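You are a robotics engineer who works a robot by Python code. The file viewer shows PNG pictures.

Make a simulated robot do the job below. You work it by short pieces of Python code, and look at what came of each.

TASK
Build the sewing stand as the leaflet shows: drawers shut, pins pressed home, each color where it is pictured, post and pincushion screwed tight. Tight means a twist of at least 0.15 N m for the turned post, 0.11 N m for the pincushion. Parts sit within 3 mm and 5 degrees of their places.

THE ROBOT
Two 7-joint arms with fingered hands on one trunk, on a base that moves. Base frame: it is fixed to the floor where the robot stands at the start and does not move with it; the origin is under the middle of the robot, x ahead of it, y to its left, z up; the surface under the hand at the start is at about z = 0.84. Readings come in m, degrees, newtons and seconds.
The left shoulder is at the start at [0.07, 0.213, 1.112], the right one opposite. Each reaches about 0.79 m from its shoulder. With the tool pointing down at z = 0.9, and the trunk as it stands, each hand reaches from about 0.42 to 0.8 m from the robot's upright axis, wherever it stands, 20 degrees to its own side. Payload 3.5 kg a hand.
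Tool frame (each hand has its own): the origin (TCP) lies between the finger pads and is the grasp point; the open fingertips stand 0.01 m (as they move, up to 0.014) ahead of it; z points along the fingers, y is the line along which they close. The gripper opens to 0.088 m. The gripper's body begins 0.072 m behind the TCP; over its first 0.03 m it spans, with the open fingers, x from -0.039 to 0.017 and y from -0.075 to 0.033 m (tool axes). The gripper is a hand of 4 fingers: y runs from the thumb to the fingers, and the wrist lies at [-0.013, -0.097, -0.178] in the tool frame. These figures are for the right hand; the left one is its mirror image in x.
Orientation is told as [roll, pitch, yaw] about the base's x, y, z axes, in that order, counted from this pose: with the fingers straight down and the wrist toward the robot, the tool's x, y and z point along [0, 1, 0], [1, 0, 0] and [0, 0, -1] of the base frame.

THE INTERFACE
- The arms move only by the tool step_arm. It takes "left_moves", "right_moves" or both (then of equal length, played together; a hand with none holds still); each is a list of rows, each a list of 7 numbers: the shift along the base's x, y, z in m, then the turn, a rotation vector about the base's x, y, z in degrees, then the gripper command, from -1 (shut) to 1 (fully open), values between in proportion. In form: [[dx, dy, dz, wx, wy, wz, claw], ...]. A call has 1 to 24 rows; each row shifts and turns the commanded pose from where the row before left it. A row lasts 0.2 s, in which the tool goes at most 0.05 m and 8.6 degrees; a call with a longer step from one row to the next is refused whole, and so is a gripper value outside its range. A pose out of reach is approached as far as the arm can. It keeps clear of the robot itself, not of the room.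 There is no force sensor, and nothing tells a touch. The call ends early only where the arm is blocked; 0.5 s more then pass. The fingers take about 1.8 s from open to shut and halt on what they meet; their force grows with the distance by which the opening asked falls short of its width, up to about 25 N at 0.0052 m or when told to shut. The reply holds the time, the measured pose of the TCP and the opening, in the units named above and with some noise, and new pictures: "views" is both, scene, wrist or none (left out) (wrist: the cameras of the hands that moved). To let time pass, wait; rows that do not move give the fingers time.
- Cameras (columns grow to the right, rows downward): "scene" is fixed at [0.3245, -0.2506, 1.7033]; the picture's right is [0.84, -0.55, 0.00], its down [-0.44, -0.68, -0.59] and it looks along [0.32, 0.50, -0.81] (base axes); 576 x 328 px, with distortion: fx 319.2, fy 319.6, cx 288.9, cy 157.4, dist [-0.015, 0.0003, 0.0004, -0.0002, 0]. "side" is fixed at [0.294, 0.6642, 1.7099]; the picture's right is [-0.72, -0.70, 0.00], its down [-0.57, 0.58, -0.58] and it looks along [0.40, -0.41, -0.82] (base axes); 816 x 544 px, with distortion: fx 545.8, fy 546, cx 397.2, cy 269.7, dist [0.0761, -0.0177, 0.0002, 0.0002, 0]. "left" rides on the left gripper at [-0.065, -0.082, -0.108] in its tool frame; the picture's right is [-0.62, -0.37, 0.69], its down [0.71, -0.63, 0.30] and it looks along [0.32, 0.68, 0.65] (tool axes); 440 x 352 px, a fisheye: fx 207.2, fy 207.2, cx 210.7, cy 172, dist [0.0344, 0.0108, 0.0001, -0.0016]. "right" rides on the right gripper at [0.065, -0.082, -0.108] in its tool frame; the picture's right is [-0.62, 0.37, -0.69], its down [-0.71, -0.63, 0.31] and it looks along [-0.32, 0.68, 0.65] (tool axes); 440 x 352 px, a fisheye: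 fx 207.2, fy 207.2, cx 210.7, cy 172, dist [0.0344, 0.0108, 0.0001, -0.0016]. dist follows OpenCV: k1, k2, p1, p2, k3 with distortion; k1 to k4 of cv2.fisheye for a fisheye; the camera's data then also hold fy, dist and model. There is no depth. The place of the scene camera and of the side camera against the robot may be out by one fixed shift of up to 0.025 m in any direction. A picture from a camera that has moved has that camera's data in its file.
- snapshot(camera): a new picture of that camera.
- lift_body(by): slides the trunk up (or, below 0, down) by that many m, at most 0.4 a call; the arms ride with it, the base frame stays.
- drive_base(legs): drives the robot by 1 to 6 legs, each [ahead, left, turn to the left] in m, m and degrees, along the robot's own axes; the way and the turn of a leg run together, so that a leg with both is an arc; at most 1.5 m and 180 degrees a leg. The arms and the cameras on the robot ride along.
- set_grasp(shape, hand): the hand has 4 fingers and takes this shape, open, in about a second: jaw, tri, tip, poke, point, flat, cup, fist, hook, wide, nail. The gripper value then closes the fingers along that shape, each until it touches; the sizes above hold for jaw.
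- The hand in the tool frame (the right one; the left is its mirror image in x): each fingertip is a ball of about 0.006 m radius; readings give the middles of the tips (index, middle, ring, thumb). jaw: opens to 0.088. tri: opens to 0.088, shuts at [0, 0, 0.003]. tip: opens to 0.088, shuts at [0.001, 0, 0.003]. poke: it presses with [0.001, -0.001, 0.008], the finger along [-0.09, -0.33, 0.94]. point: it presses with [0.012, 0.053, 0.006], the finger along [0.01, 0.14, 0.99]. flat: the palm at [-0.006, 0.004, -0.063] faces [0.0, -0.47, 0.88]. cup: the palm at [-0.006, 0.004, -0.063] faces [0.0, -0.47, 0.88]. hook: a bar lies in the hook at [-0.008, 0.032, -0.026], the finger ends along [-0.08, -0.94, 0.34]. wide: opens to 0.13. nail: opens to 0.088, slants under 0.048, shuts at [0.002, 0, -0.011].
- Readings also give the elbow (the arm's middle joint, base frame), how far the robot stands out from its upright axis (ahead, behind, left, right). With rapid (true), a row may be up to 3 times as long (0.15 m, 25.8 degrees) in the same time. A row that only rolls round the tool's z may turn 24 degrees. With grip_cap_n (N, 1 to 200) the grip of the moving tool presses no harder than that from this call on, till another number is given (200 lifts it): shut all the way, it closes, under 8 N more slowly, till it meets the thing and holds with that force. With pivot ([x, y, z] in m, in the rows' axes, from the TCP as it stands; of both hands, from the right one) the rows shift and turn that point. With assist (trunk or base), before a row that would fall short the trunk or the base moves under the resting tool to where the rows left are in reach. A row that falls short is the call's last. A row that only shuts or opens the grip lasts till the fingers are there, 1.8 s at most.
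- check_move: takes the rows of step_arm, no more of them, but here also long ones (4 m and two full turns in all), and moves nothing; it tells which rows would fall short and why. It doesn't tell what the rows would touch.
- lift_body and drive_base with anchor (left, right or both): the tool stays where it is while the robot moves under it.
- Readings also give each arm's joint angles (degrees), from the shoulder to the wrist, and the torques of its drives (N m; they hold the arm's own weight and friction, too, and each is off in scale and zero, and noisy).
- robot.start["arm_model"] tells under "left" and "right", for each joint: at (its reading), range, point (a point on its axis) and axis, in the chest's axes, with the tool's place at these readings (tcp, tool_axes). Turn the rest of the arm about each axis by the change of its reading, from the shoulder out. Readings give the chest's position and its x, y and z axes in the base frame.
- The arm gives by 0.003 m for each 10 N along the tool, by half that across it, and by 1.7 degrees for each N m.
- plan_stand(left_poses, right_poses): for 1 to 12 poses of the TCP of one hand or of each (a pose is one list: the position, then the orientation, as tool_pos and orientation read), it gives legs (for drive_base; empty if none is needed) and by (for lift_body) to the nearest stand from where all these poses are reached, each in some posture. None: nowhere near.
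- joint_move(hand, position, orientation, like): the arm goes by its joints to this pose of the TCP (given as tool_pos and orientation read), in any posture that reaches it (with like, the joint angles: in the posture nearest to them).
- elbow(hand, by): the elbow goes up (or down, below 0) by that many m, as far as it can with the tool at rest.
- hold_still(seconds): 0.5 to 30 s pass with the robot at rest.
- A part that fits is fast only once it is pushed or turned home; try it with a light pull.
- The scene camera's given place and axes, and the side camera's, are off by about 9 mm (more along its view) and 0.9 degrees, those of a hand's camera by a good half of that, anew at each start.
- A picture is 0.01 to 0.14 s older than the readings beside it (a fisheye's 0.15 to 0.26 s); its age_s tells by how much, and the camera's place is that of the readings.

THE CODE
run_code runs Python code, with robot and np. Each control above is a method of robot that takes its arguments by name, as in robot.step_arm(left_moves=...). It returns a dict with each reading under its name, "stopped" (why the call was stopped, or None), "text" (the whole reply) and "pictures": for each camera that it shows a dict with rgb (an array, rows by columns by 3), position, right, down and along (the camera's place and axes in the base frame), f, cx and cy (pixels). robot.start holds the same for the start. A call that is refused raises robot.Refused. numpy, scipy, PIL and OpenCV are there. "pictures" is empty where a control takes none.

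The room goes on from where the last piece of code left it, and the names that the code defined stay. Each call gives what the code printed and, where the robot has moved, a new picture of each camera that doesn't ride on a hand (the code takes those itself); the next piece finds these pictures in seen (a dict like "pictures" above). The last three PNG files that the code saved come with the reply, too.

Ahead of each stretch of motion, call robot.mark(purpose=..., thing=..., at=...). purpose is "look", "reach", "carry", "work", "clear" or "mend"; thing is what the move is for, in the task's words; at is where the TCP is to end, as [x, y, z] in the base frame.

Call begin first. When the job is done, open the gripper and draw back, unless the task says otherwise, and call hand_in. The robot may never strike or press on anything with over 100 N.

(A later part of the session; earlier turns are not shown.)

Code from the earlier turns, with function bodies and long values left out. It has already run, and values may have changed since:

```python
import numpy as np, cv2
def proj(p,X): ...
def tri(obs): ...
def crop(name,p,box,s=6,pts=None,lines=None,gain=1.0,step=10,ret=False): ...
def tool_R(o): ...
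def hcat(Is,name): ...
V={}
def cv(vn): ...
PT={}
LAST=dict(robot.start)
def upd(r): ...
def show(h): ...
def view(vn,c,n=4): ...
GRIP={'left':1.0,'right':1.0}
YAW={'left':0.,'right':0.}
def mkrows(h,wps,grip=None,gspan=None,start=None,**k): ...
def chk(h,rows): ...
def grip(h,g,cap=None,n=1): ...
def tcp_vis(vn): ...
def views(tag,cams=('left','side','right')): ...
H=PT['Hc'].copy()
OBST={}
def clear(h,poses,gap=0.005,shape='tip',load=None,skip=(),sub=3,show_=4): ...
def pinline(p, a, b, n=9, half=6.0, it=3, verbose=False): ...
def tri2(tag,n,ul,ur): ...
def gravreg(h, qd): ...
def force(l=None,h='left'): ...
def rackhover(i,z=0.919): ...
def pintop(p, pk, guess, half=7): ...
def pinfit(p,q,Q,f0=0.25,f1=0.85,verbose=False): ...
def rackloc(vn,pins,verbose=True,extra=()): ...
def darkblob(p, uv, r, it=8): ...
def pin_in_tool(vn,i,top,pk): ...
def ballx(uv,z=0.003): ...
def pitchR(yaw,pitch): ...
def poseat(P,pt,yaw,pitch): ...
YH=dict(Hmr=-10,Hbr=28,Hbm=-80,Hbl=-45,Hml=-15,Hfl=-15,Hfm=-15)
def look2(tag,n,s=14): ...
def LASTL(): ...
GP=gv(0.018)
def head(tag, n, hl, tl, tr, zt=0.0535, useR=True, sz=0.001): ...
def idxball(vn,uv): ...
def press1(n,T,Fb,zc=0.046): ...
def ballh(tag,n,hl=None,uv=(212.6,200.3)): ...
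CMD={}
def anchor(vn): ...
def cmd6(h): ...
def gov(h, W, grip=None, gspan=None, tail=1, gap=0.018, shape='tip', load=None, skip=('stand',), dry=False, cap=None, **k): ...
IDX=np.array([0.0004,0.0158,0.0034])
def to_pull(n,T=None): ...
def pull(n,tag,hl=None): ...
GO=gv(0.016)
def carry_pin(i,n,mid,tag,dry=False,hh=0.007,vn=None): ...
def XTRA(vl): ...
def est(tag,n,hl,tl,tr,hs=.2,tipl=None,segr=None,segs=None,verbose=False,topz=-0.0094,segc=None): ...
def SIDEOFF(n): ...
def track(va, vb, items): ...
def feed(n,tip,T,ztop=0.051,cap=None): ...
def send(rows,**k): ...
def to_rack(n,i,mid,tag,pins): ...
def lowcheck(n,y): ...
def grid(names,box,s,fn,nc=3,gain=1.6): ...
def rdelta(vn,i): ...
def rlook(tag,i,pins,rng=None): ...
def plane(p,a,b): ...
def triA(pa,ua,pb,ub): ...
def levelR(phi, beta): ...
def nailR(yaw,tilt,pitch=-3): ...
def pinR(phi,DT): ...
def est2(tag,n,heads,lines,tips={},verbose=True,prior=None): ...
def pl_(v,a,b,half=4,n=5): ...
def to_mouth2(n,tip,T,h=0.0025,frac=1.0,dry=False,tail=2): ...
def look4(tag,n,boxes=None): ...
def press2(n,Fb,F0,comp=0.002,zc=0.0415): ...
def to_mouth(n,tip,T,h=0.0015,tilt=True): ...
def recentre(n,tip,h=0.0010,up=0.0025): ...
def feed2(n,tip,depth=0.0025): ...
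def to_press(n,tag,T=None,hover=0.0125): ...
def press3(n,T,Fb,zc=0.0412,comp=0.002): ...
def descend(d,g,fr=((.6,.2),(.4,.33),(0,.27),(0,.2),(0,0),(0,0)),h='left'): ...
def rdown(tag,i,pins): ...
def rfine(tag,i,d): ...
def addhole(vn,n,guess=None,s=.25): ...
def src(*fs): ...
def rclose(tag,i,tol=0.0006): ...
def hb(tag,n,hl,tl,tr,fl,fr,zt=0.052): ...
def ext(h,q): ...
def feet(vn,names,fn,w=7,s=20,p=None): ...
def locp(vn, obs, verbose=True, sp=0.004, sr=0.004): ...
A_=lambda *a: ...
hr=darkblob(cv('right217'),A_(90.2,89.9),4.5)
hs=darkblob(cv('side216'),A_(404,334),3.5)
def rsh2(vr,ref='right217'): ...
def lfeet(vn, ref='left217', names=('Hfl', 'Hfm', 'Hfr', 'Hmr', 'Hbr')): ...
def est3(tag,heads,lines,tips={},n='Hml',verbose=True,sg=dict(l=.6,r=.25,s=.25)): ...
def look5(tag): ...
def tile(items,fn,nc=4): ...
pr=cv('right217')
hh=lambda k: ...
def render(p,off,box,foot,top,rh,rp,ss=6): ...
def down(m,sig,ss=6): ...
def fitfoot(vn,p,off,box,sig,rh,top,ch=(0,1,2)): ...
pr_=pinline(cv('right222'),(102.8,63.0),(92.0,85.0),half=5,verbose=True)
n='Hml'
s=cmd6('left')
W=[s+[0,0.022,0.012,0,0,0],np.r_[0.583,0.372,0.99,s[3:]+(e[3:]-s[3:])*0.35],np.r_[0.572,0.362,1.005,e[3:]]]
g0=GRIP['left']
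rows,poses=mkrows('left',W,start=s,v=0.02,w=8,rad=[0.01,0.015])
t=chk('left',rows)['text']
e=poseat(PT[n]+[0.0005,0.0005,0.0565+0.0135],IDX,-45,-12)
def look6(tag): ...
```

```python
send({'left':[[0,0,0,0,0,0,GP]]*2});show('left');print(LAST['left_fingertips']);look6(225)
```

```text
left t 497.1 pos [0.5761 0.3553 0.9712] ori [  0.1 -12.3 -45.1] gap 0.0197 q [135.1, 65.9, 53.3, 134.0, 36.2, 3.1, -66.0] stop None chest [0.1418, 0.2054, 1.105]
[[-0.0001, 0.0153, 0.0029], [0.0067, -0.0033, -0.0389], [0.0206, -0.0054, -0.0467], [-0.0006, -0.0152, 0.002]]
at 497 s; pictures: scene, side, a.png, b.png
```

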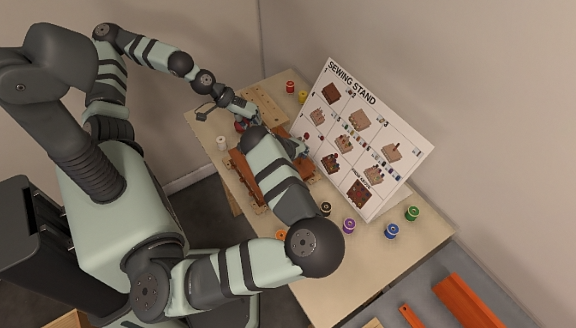

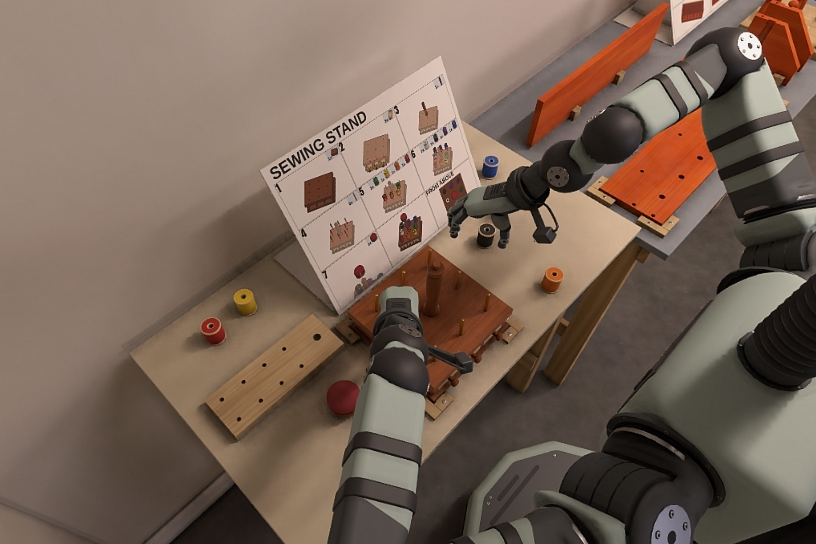

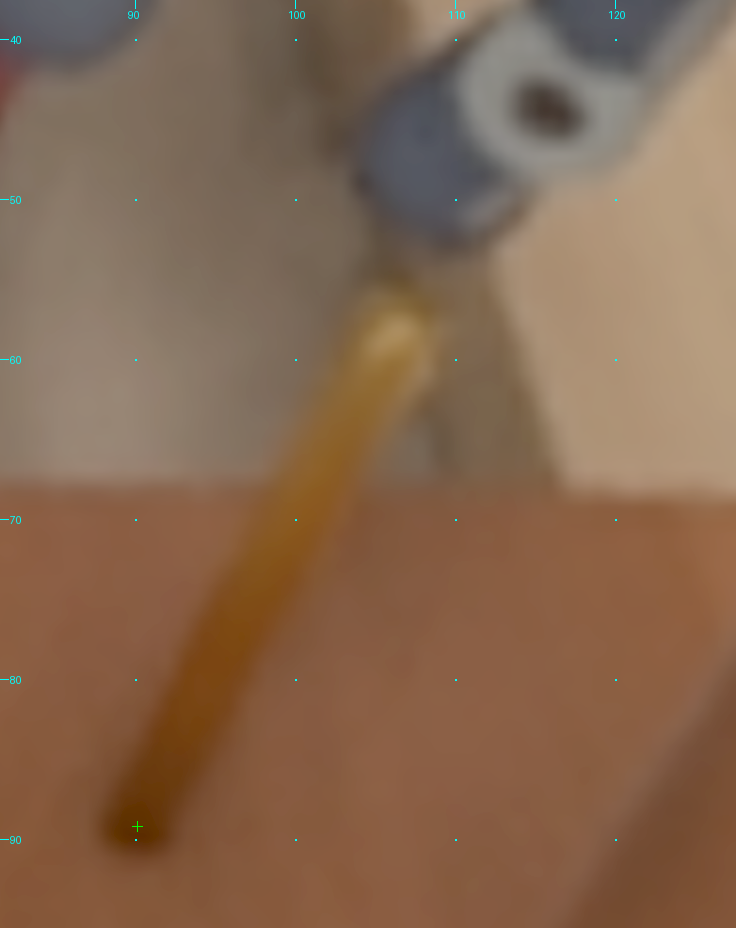

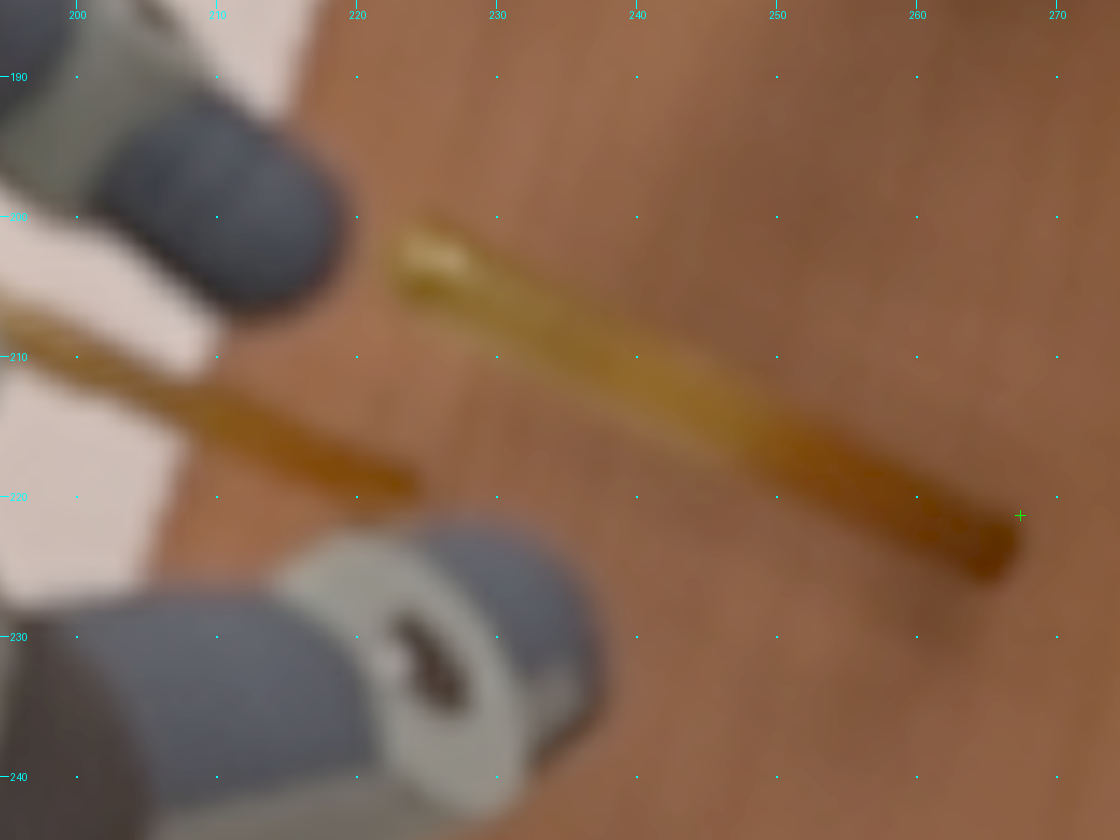

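```python
LO={k:A_(*u) for k,u in dict(Hml=(265.1,223.6),Hfl=(327.3,226.8),Hfm=(333.3,156.0),Hmr=(283.9,119.2),Hbm=(235.7,172.2),Hfr=(332.2,103.7)).items()}
locp('left225',[(PT[k],u,.4) for k,u in LO.items()])
def hb2(tag,tl,tr,fl,fr):
    vn='left%d'%tag;pl=cv(vn) if tag==225 else lfeet(vn,'left225',tuple(LO));pr=cv('right217');dr=proj(pr,PT['Hml'])[0]-hr-rsh2('right%d'%tag)
    T,r1=tri([(pl,A_(*tl)),(pr,A_(*tr)+dr)]);F,r2=tri([(pl,A_(*fl)),(pr,A_(*fr)+dr)])
    print('head',((T-PT['Hml'])*1000).round(1),r1,'finger',((F-PT['Hml'])*1000).round(1),r2,((idxball(vn,fl)-PT['Hml'])*1000).round(1),'head-finger',((T-F)*1000).round(1));return T,F
T,Fb=hb2(225,(225.3,203.6),(106.3,57.8),(212.0,200.2),(109.0,47.8));anchor('left225')
```

```text
left225 [ 1.2 -2.8 -1.8] [0.02 0.23 0.07] res [[-0.2, 0.0], [-0.2, 0.0], [-0.1, -0.2], [0.1, 0.1], [0.2, 0.2], [0.3, -0.2]] vis-read [-1.7 -2.9  0. ]
head [-0.  -0.7 57.3] [array([-0.6,  0. ]), array([-0.4,  0.3])] finger [-1.2  1.5 71.1] [array([ 0.5, -0. ]), array([ 0.3, -0.3])] [ 1.2  1.4 70.6] head-finger [  1.2  -2.2 -13.7]
at 497 s; pictures: none, as the robot has not moved
```

```python
robot.mark(purpose='work',thing='pin (press home)',at=[0.577,0.352,0.955])
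send({'left':[[0.0012,-0.0021,0,0,0,0,GP],[0,0,-0.0058,0,0,0,GP],[0,0,0,0,0,0,GP],[0,0,0,0,0,0,GP]]},grip_cap_n=25);show('left');print(force()[0],LAST['left_fingertips']);look6(226)
```

```text
left t 498.0 pos [0.5777 0.3517 0.9635] ori [  0.1 -12.1 -45. ] gap 0.0198 q [134.0, 65.1, 53.0, 133.8, 35.1, 4.3, -66.4] stop None chest [0.1418, 0.2054, 1.105]
[ 0.8 -0.4 -1. ] [[-0.0001, 0.0153, 0.0029], [0.0067, -0.0033, -0.0389], [0.0206, -0.0054, -0.0467], [-0.0006, -0.0152, 0.002]]
at 498 s; pictures: scene, side, a.png, b.png
```

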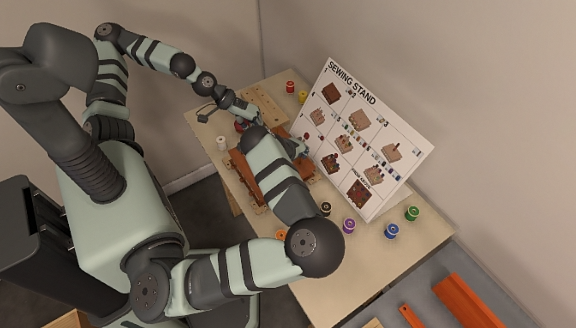

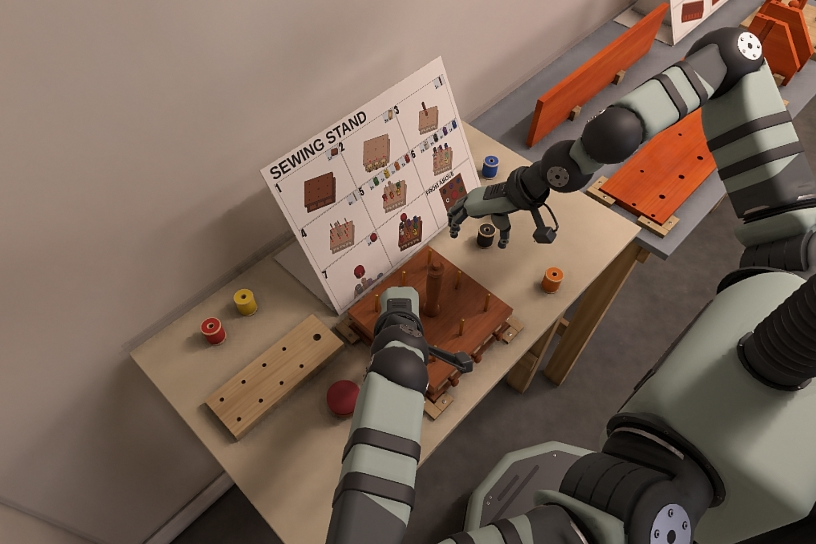

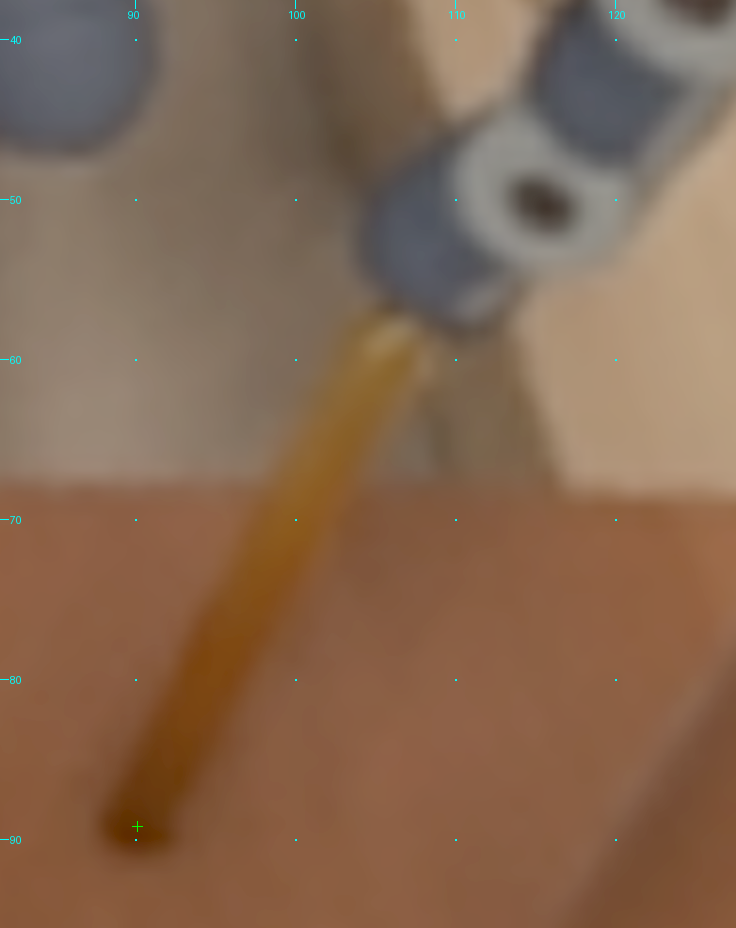

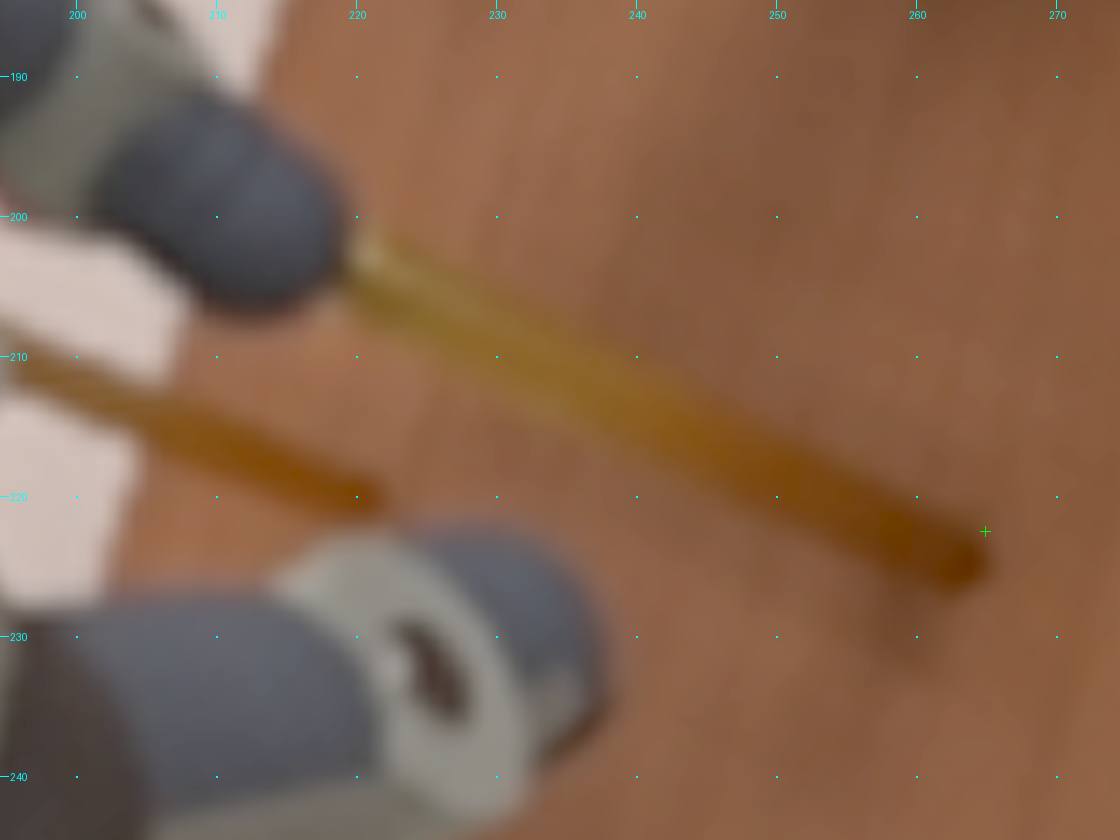

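```python
T,Fb=hb2(226,(220.8,204.0),(106.1,58.0),(212.0,200.2),(109.0,53.2))
if np.linalg.norm((T-Fb)[:2])<0.0012:
    ty=CMD['left'][1][:2,1];l=(PT['Hml']-Fb)[:2]*0.5-ty*0.001
    send({'left':[[float(l[0]/3),float(l[1]/3),-0.0028,0,0,0,GP]]*3+[[0,0,0,0,0,0,GP]]*2});show('left');print(force()[0],LAST['left_fingertips']);look6(227)
```

```text
left226 [ 1.  -2.5 -1.3] [-0.03  0.27 -0.03] res [[-0.2, 0.1], [-0.1, -0.1], [-0.1, -0.1], [-0.1, -0.1], [0.6, 0.4], [0.2, -0.1]] vis-read [-1.9 -1.5  2.5]
head [-0.1 -0.9 57.5] [array([-0.2,  0. ]), array([-0.1,  0.1])] finger [ 0.4 -1.  65.8] [array([ 0.6, -0. ]), array([ 0.3, -0.3])] [ 2.6 -0.8 65.4] head-finger [-0.5  0.2 -8.3]
left t 499.1 pos [0.5752 0.3518 0.9619] ori [  0.2 -12.7 -45.2] gap 0.0169 q [133.1, 65.7, 52.4, 134.1, 34.1, 5.2, -67.6] stop None chest [0.141, 0.2051, 1.1061]
[ 2.1 -1.8  4.2] [[-0.0001, 0.0155, 0.0041], [0.0074, -0.0026, -0.0394], [0.0206, -0.0054, -0.0467], [-0.0006, -0.0152, 0.002]]
at 499 s; pictures: scene, side, a.png, b.png
```

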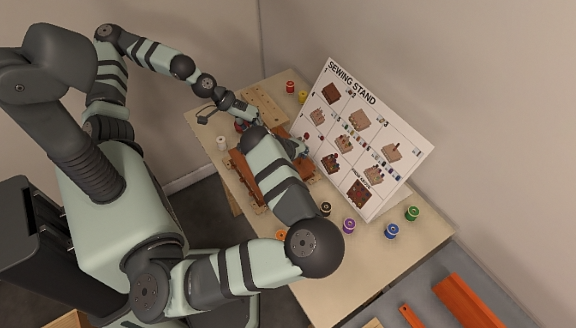

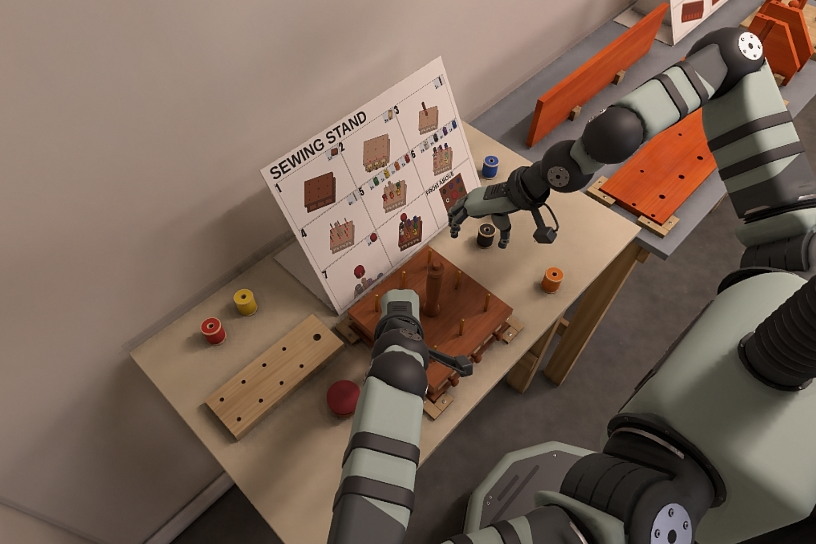

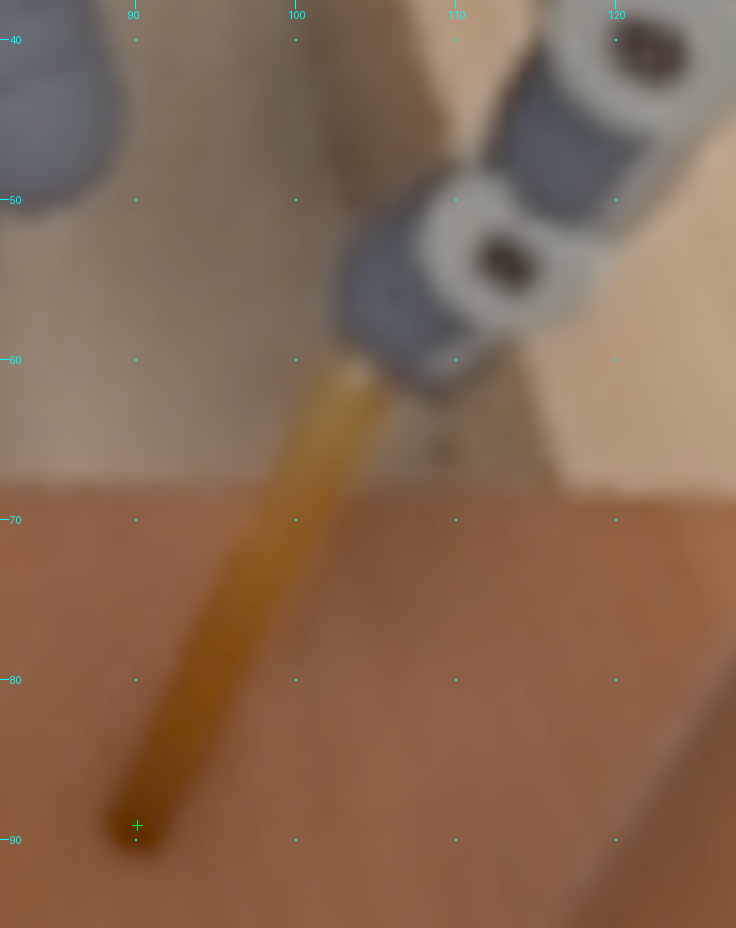

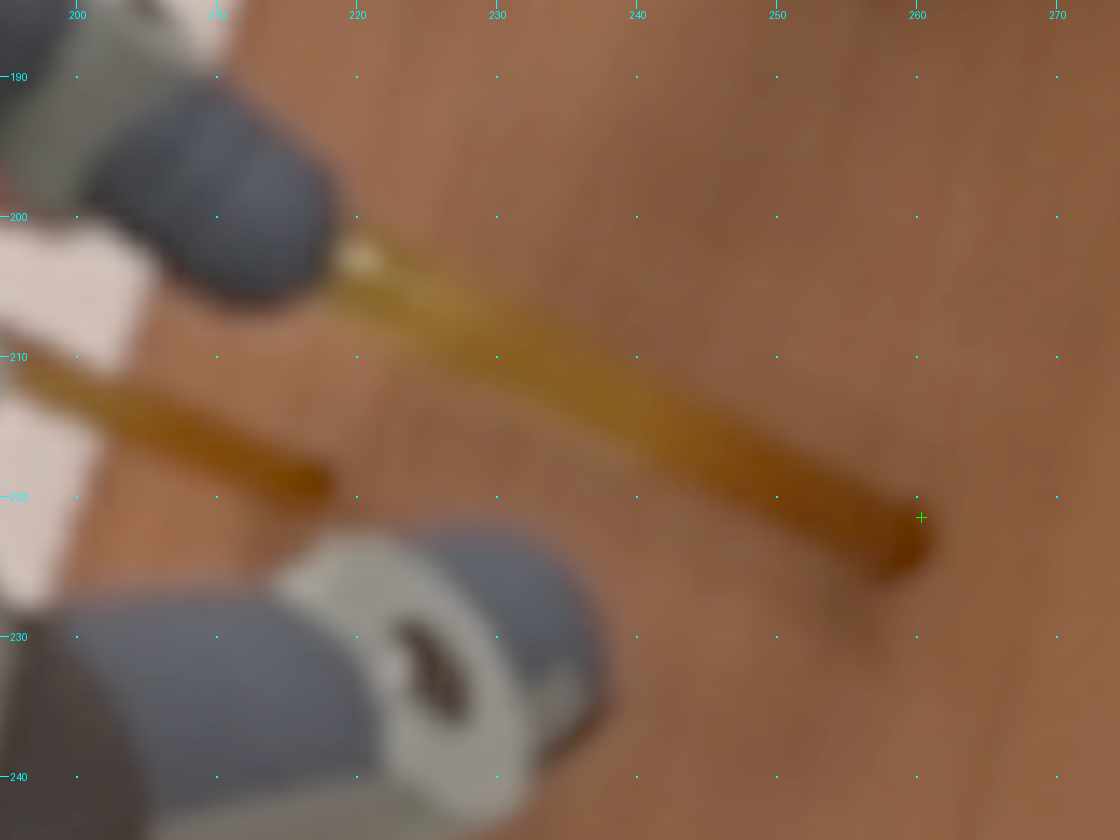

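```python
T,Fb=hb2(227,(219.8,203.7),(103.9,61.3),(211.3,199.6),(107.3,56.8))
if np.linalg.norm((T-Fb)[:2])<0.0018:
    l=(T-Fb)[:2]*0.5+(PT['Hml']-T)[:2]*0.5-ty*0.0006;print(l)
    send({'left':[[float(l[0]/3),float(l[1]/3),-0.0028,0,0,0,GP]]*3+[[0,0,0,0,0,0,GP]]*2});show('left');print(force()[0],LAST['left_fingertips']);look6(228)
```

```text
left227 [ 0.6 -2.  -0.7] [-0.01  0.21  0.05] res [[-0.2, -0.1], [-0.1, 0.0], [-0.1, -0.2], [-0.0, 0.1], [0.4, 0.3], [0.3, -0.1]] vis-read [ 0.1 -1.8 -1. ]
head [-0.5 -0.9 52.5] [array([ 0.1, -0. ]), array([ 0.1, -0.1])] finger [ 0.5 -1.4 60.6] [array([ 0.6, -0. ]), array([ 0.3, -0.3])] [ 3.  -1.5 60.6] head-finger [-1.   0.5 -8.1]
[-0.0007  0.0011]
left t 500.2 pos [0.577  0.3538 0.9538] ori [  0.2 -13.  -45.2] gap 0.0203 q [132.2, 66.4, 51.7, 134.3, 33.1, 6.1, -69.1] stop None chest [0.1409, 0.2051, 1.106]
[ 2.3 -1.6  7.5] [[-0.0005, 0.0148, 0.0032], [0.0074, -0.0026, -0.0394], [0.0206, -0.0054, -0.0467], [-0.0006, -0.0152, 0.002]]
at 500 s; pictures: scene, side, a.png, b.png
```

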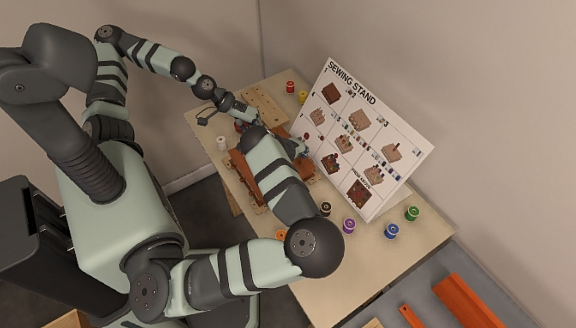

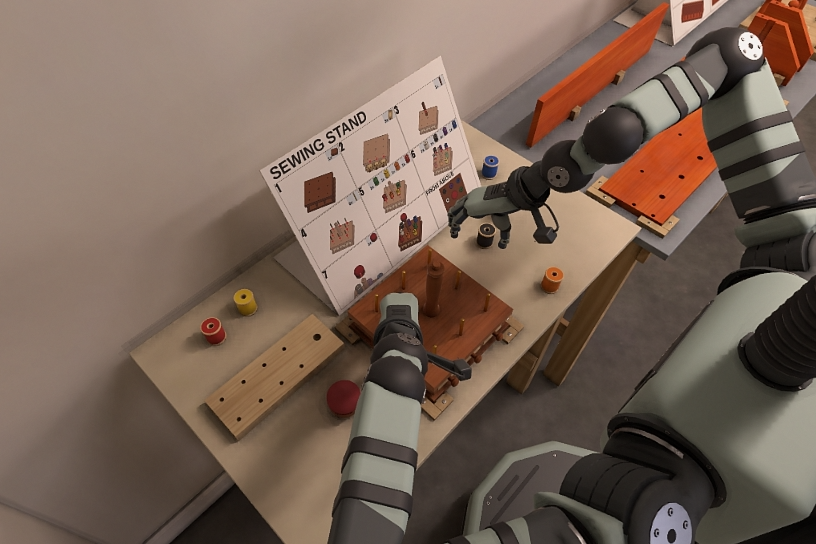

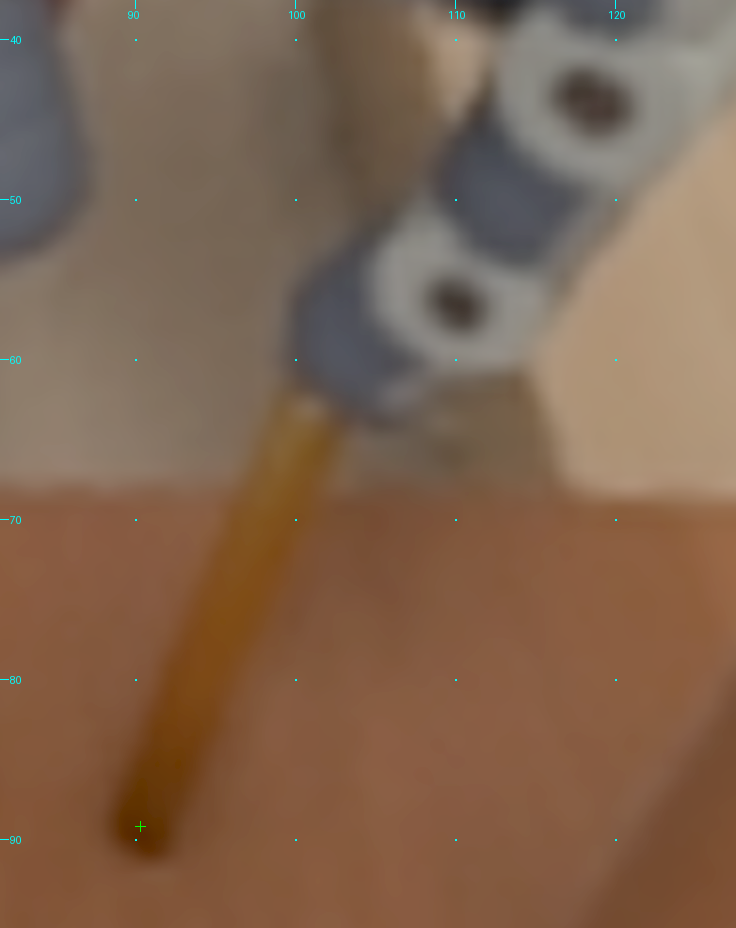

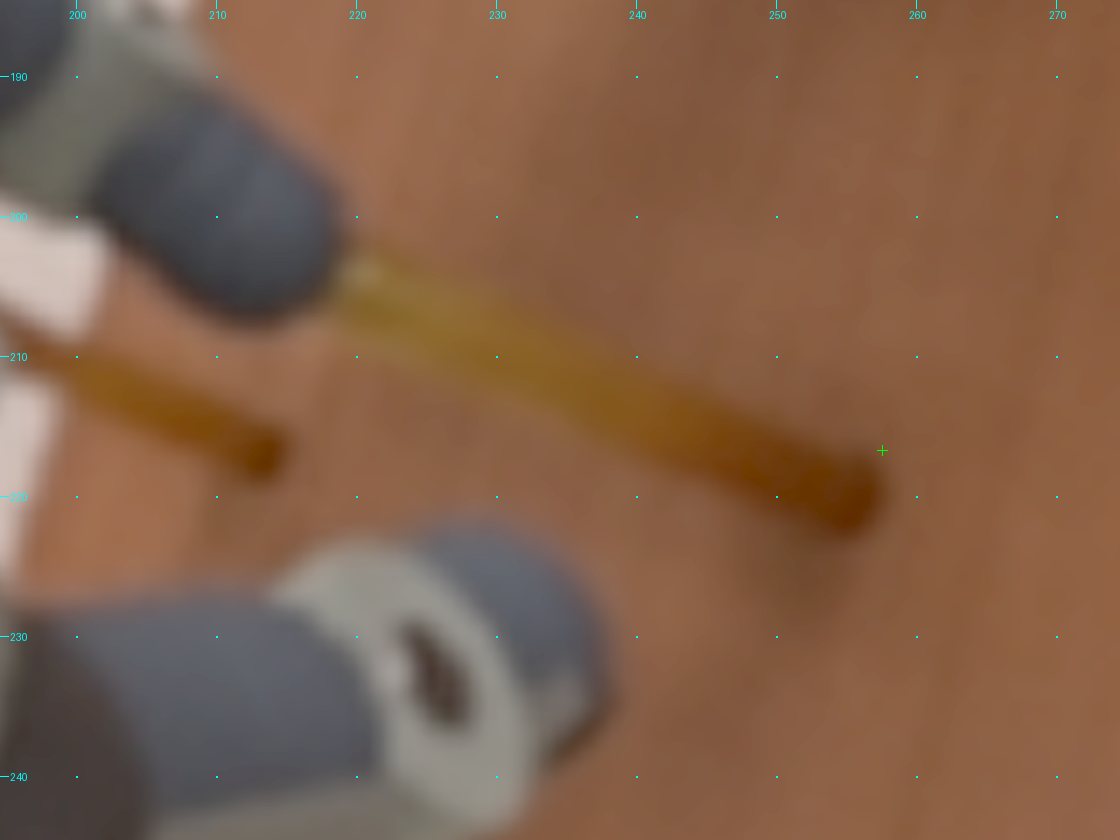

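```python
T,Fb=hb2(228,(219.8,204.8),(101.2,63.6),(211.8,200.2),(104.3,59.0))
if np.linalg.norm((T-Fb)[:2])<0.0018:
    l=(T-Fb)[:2]*0.5+(PT['Hml']-T)[:2]*0.5-ty*0.0006;print(l)
    send({'left':[[float(l[0]/3),float(l[1]/3),-0.003,0,0,0,GP]]*3+[[0,0,0,0,0,0,GP]]*2});show('left');print(force()[0],LAST['left_fingertips']);look6(229)
```

```text
left228 [ 0.7 -3.7 -1.5] [0.02 0.34 0.02] res [[-0.3, -0.2], [-0.2, 0.1], [0.0, -0.2], [-0.1, -0.1], [0.6, 0.6], [0.2, -0.2]] vis-read [-2.6 -2.2  0.7]
head [-1.   1.4 46.2] [array([ 0.1, -0. ]), array([ 0.1, -0.1])] finger [-0.6  0.6 54.6] [array([ 0.3, -0. ]), array([ 0.2, -0.2])] [ 1.3  0.6 54.2] head-finger [-0.4  0.7 -8.4]
[-0.0001  0.0001]
left t 501.4 pos [0.5758 0.352  0.9514] ori [  0.4 -14.  -45.1] gap 0.0194 q [131.3, 66.8, 51.3, 134.2, 31.6, 7.0, -70.4] stop None chest [0.1401, 0.2045, 1.1066]
[ 1.7 -0.9 21.7] [[0.0001, 0.0167, 0.0037], [0.0074, -0.0026, -0.0394], [0.0206, -0.0054, -0.0467], [-0.0006, -0.0152, 0.002]]
at 501 s; pictures: scene, side, a.png, b.png
```

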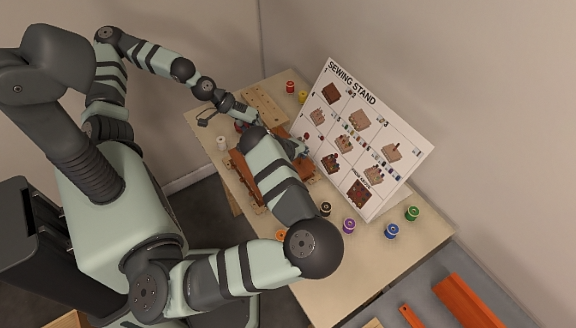

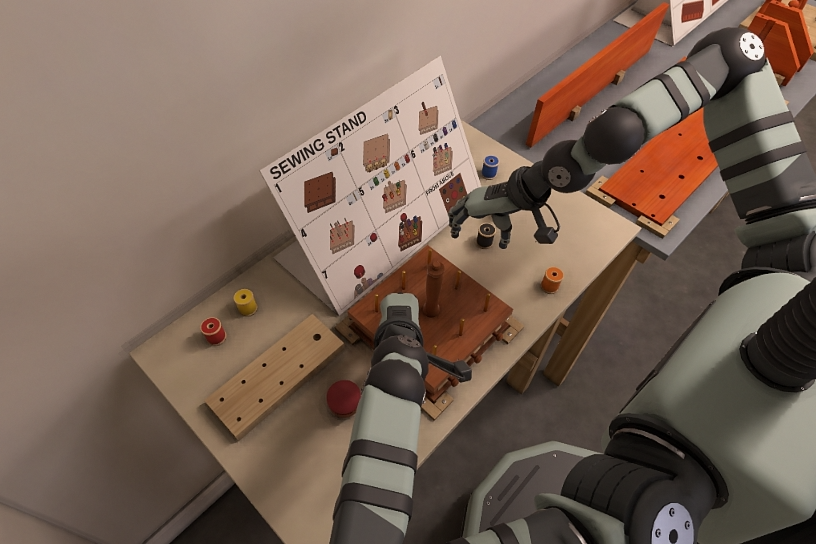

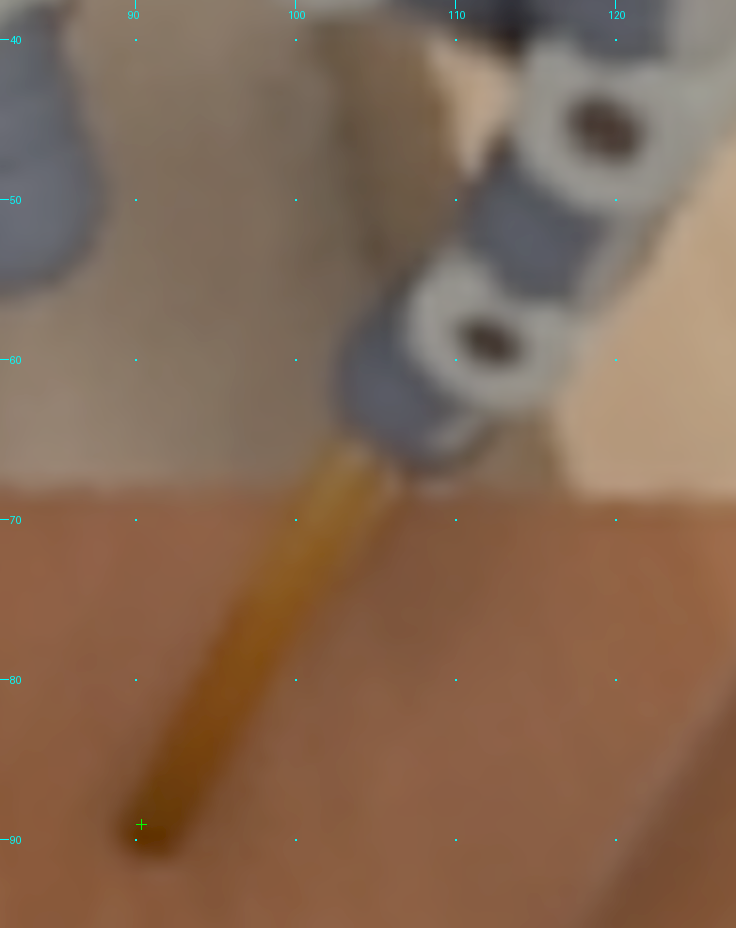

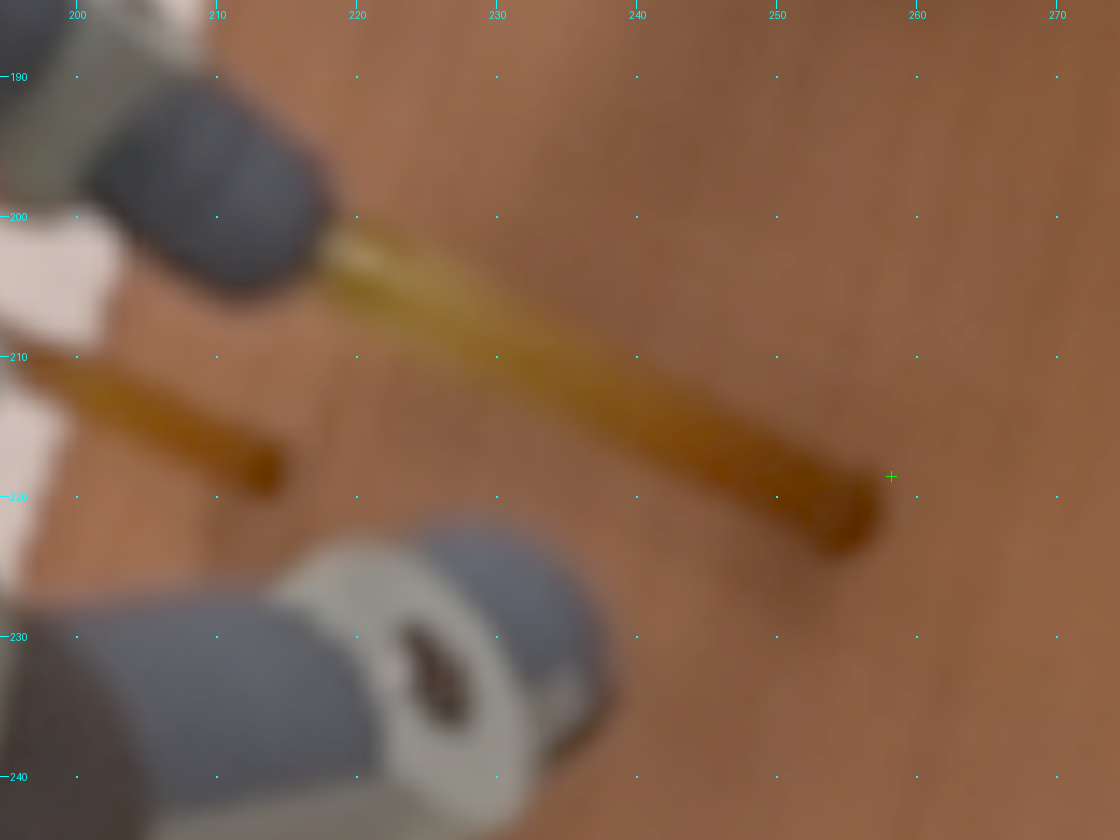

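```python
T,Fb=hb2(229,(219.0,202.8),(103.8,66.3),(211.0,199.2),(107.3,61.9))
to_pull('Hml',PT['Hml']+[0.0004,-0.0006,0.047]);look6(230)
crop('a.png',V['right230'],(75,45,125,96),16,gain=1.7,pts=[hr+rsh2('right230')])
```

```text
left229 [ 1.6 -2.6 -0.8] [0.02 0.32 0.02] res [[-0.2, -0.0], [-0.2, 0.0], [-0.0, -0.2], [-0.2, -0.1], [0.6, 0.4], [0.4, -0.1]] vis-read [-0.3 -1.   1.6]
head [ 2.  -1.4 44.7] [array([ 0.2, -0. ]), array([ 0.1, -0.1])] finger [ 3.3 -1.5 52.3] [array([ 0.3, -0. ]), array([ 0.1, -0.1])] [ 3.6 -0.8 53.3] head-finger [-1.3  0.1 -7.6]
clear [('Pml', -9, 0.0, [0.0, 0.019, -0.0]), ('Pbl', 14, 7.0, [0.033, 0.037, -0.01]), ('post', 18, 6.0, [-0.02, 0.033, -0.072]), ('stud', 26, 6.0, [-0.02, 0.033, -0.072])]
left t 503.2 pos [0.5878 0.3408 0.9396] ori [  0.2  -4.6 -45.2] gap 0.0192 q [129.4, 55.3, 53.9, 128.5, 37.3, 3.5, -62.8] stop None chest [0.1431, 0.2046, 1.1097]
at 503 s; pictures: scene, side, b.png, a.png
```

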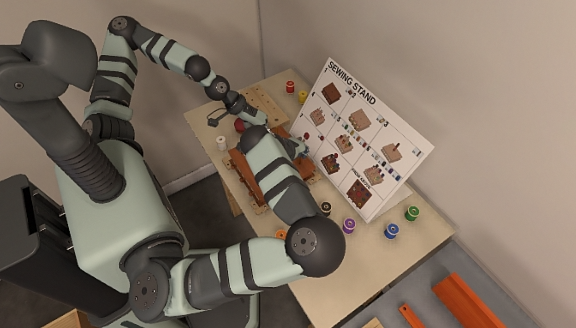

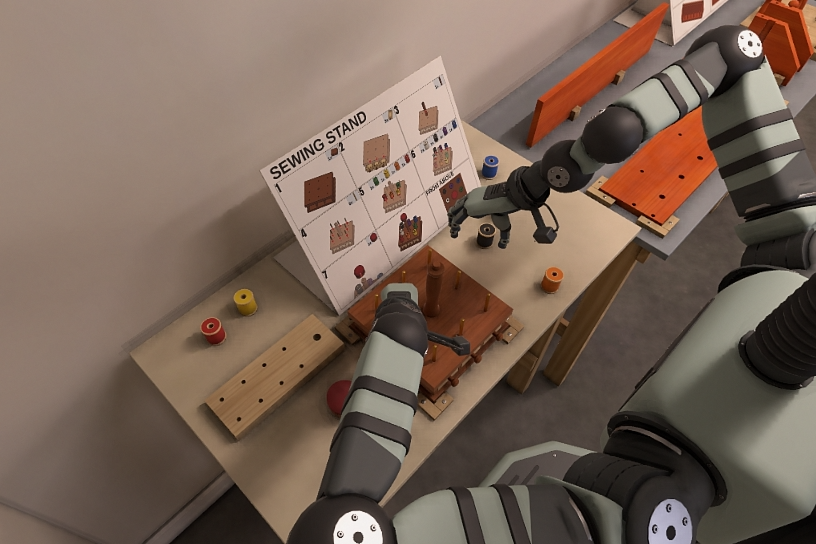

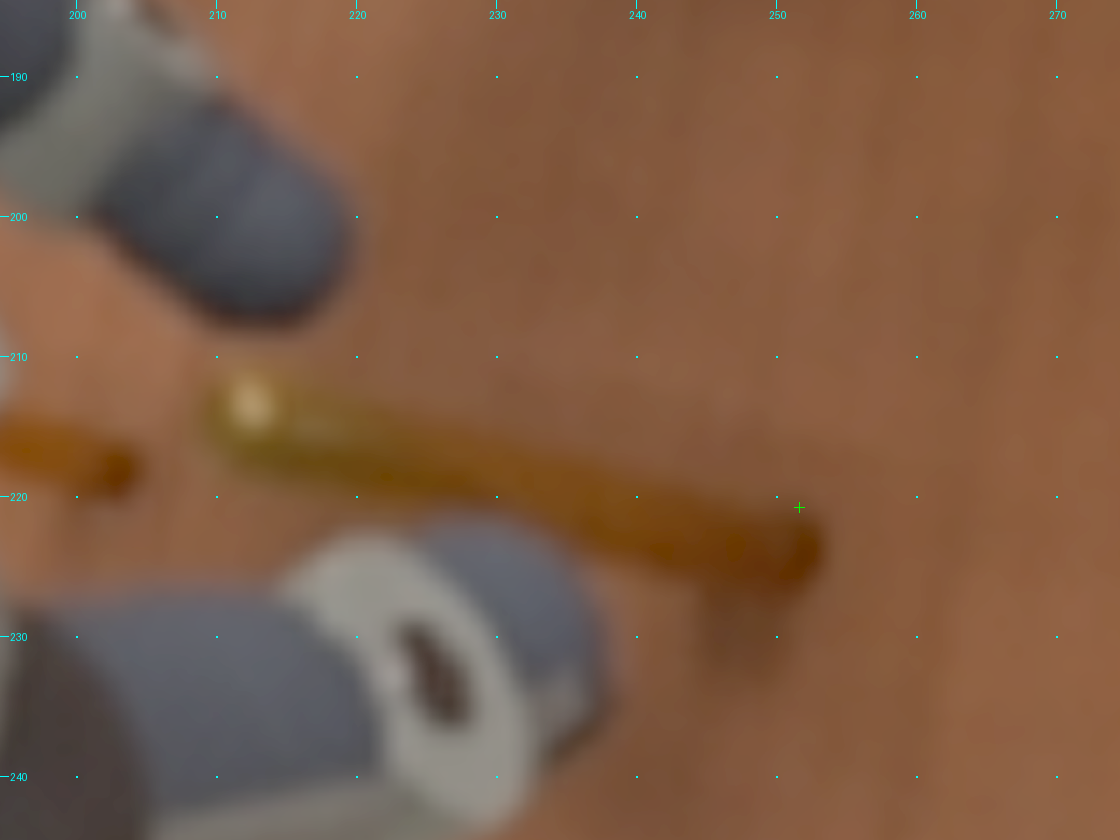

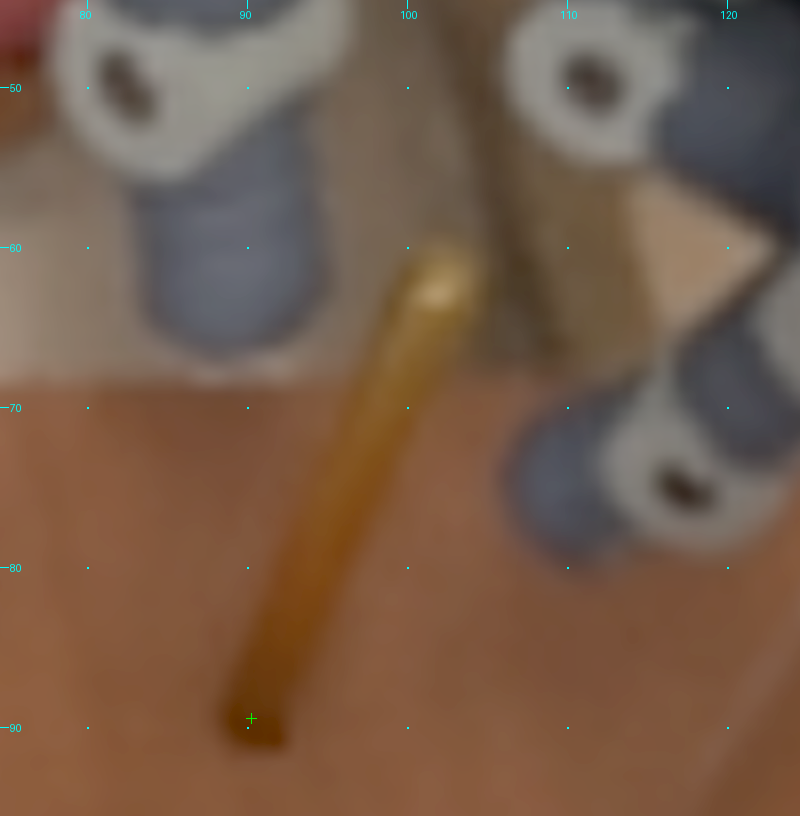

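```python
vn='left230';pl=lfeet(vn,'left225',tuple(LO));dr=proj(pr,PT['Hml'])[0]-hr-rsh2('right230')
T,r1=tri([(pl,A_(212.9,214.4)),(pr,A_(102.0,62.4)+dr)]);G=PT['Hml']+(T-PT['Hml'])*0.78;a=tool_R(V[vn]['ori']).T@(G-tcp_vis(vn));print(((T-PT['Hml'])*1000).round(1),r1,(a*1000).round(1))
if abs(a[0]-0.0007)<0.0016:
    grip('left',-1,cap=3);views(231,('left','right'))
    send({'left':[[0,0,0.003,0,0,0,-1],[0,0,0,0,0,0,-1]]});print('pull',force()[0],LAST['left_fingertips']);views(232,('left','right'))
    hcat([crop('a.png',V['right%d'%v],(80,52,116,96),16,gain=1.6,ret=True) for v in(231,232)],'a.png')
```

```text
left230 [-0.5 -3.9 -2.2] [0.1  0.31 0.06] res [[-0.3, -0.6], [-0.1, 0.4], [0.1, -0.1], [-0.1, -0.0], [0.6, 0.5], [0.1, -0.2]] vis-read [-1.7 -0.8  3.6]
[-1.2  1.3 48.2] [array([-0.6,  0.1]), array([-0.3,  0.3])] [-0.5 -2.2  4.7]
left t 504.7 pos [0.5877 0.341  0.9395] ori [  0.2  -4.6 -45.2] gap 0.0043 q [129.4, 55.3, 53.9, 128.6, 37.3, 3.6, -62.9] stop None chest [0.143, 0.2048, 1.1097]
   tips [[-0.0017, 0.0054, 0.0034], [0.0077, -0.0031, -0.0431], [0.0208, -0.0068, -0.0493], [-0.0002, -0.0077, 0.0014]]
pull [-0.2  0.  -3. ] [[-0.0017, 0.0054, 0.0034], [0.0068, -0.0026, -0.0442], [0.0206, -0.0065, -0.0504], [-0.0001, -0.0079, 0.0034]]
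at 505 s; pictures: scene, side, a.png
```

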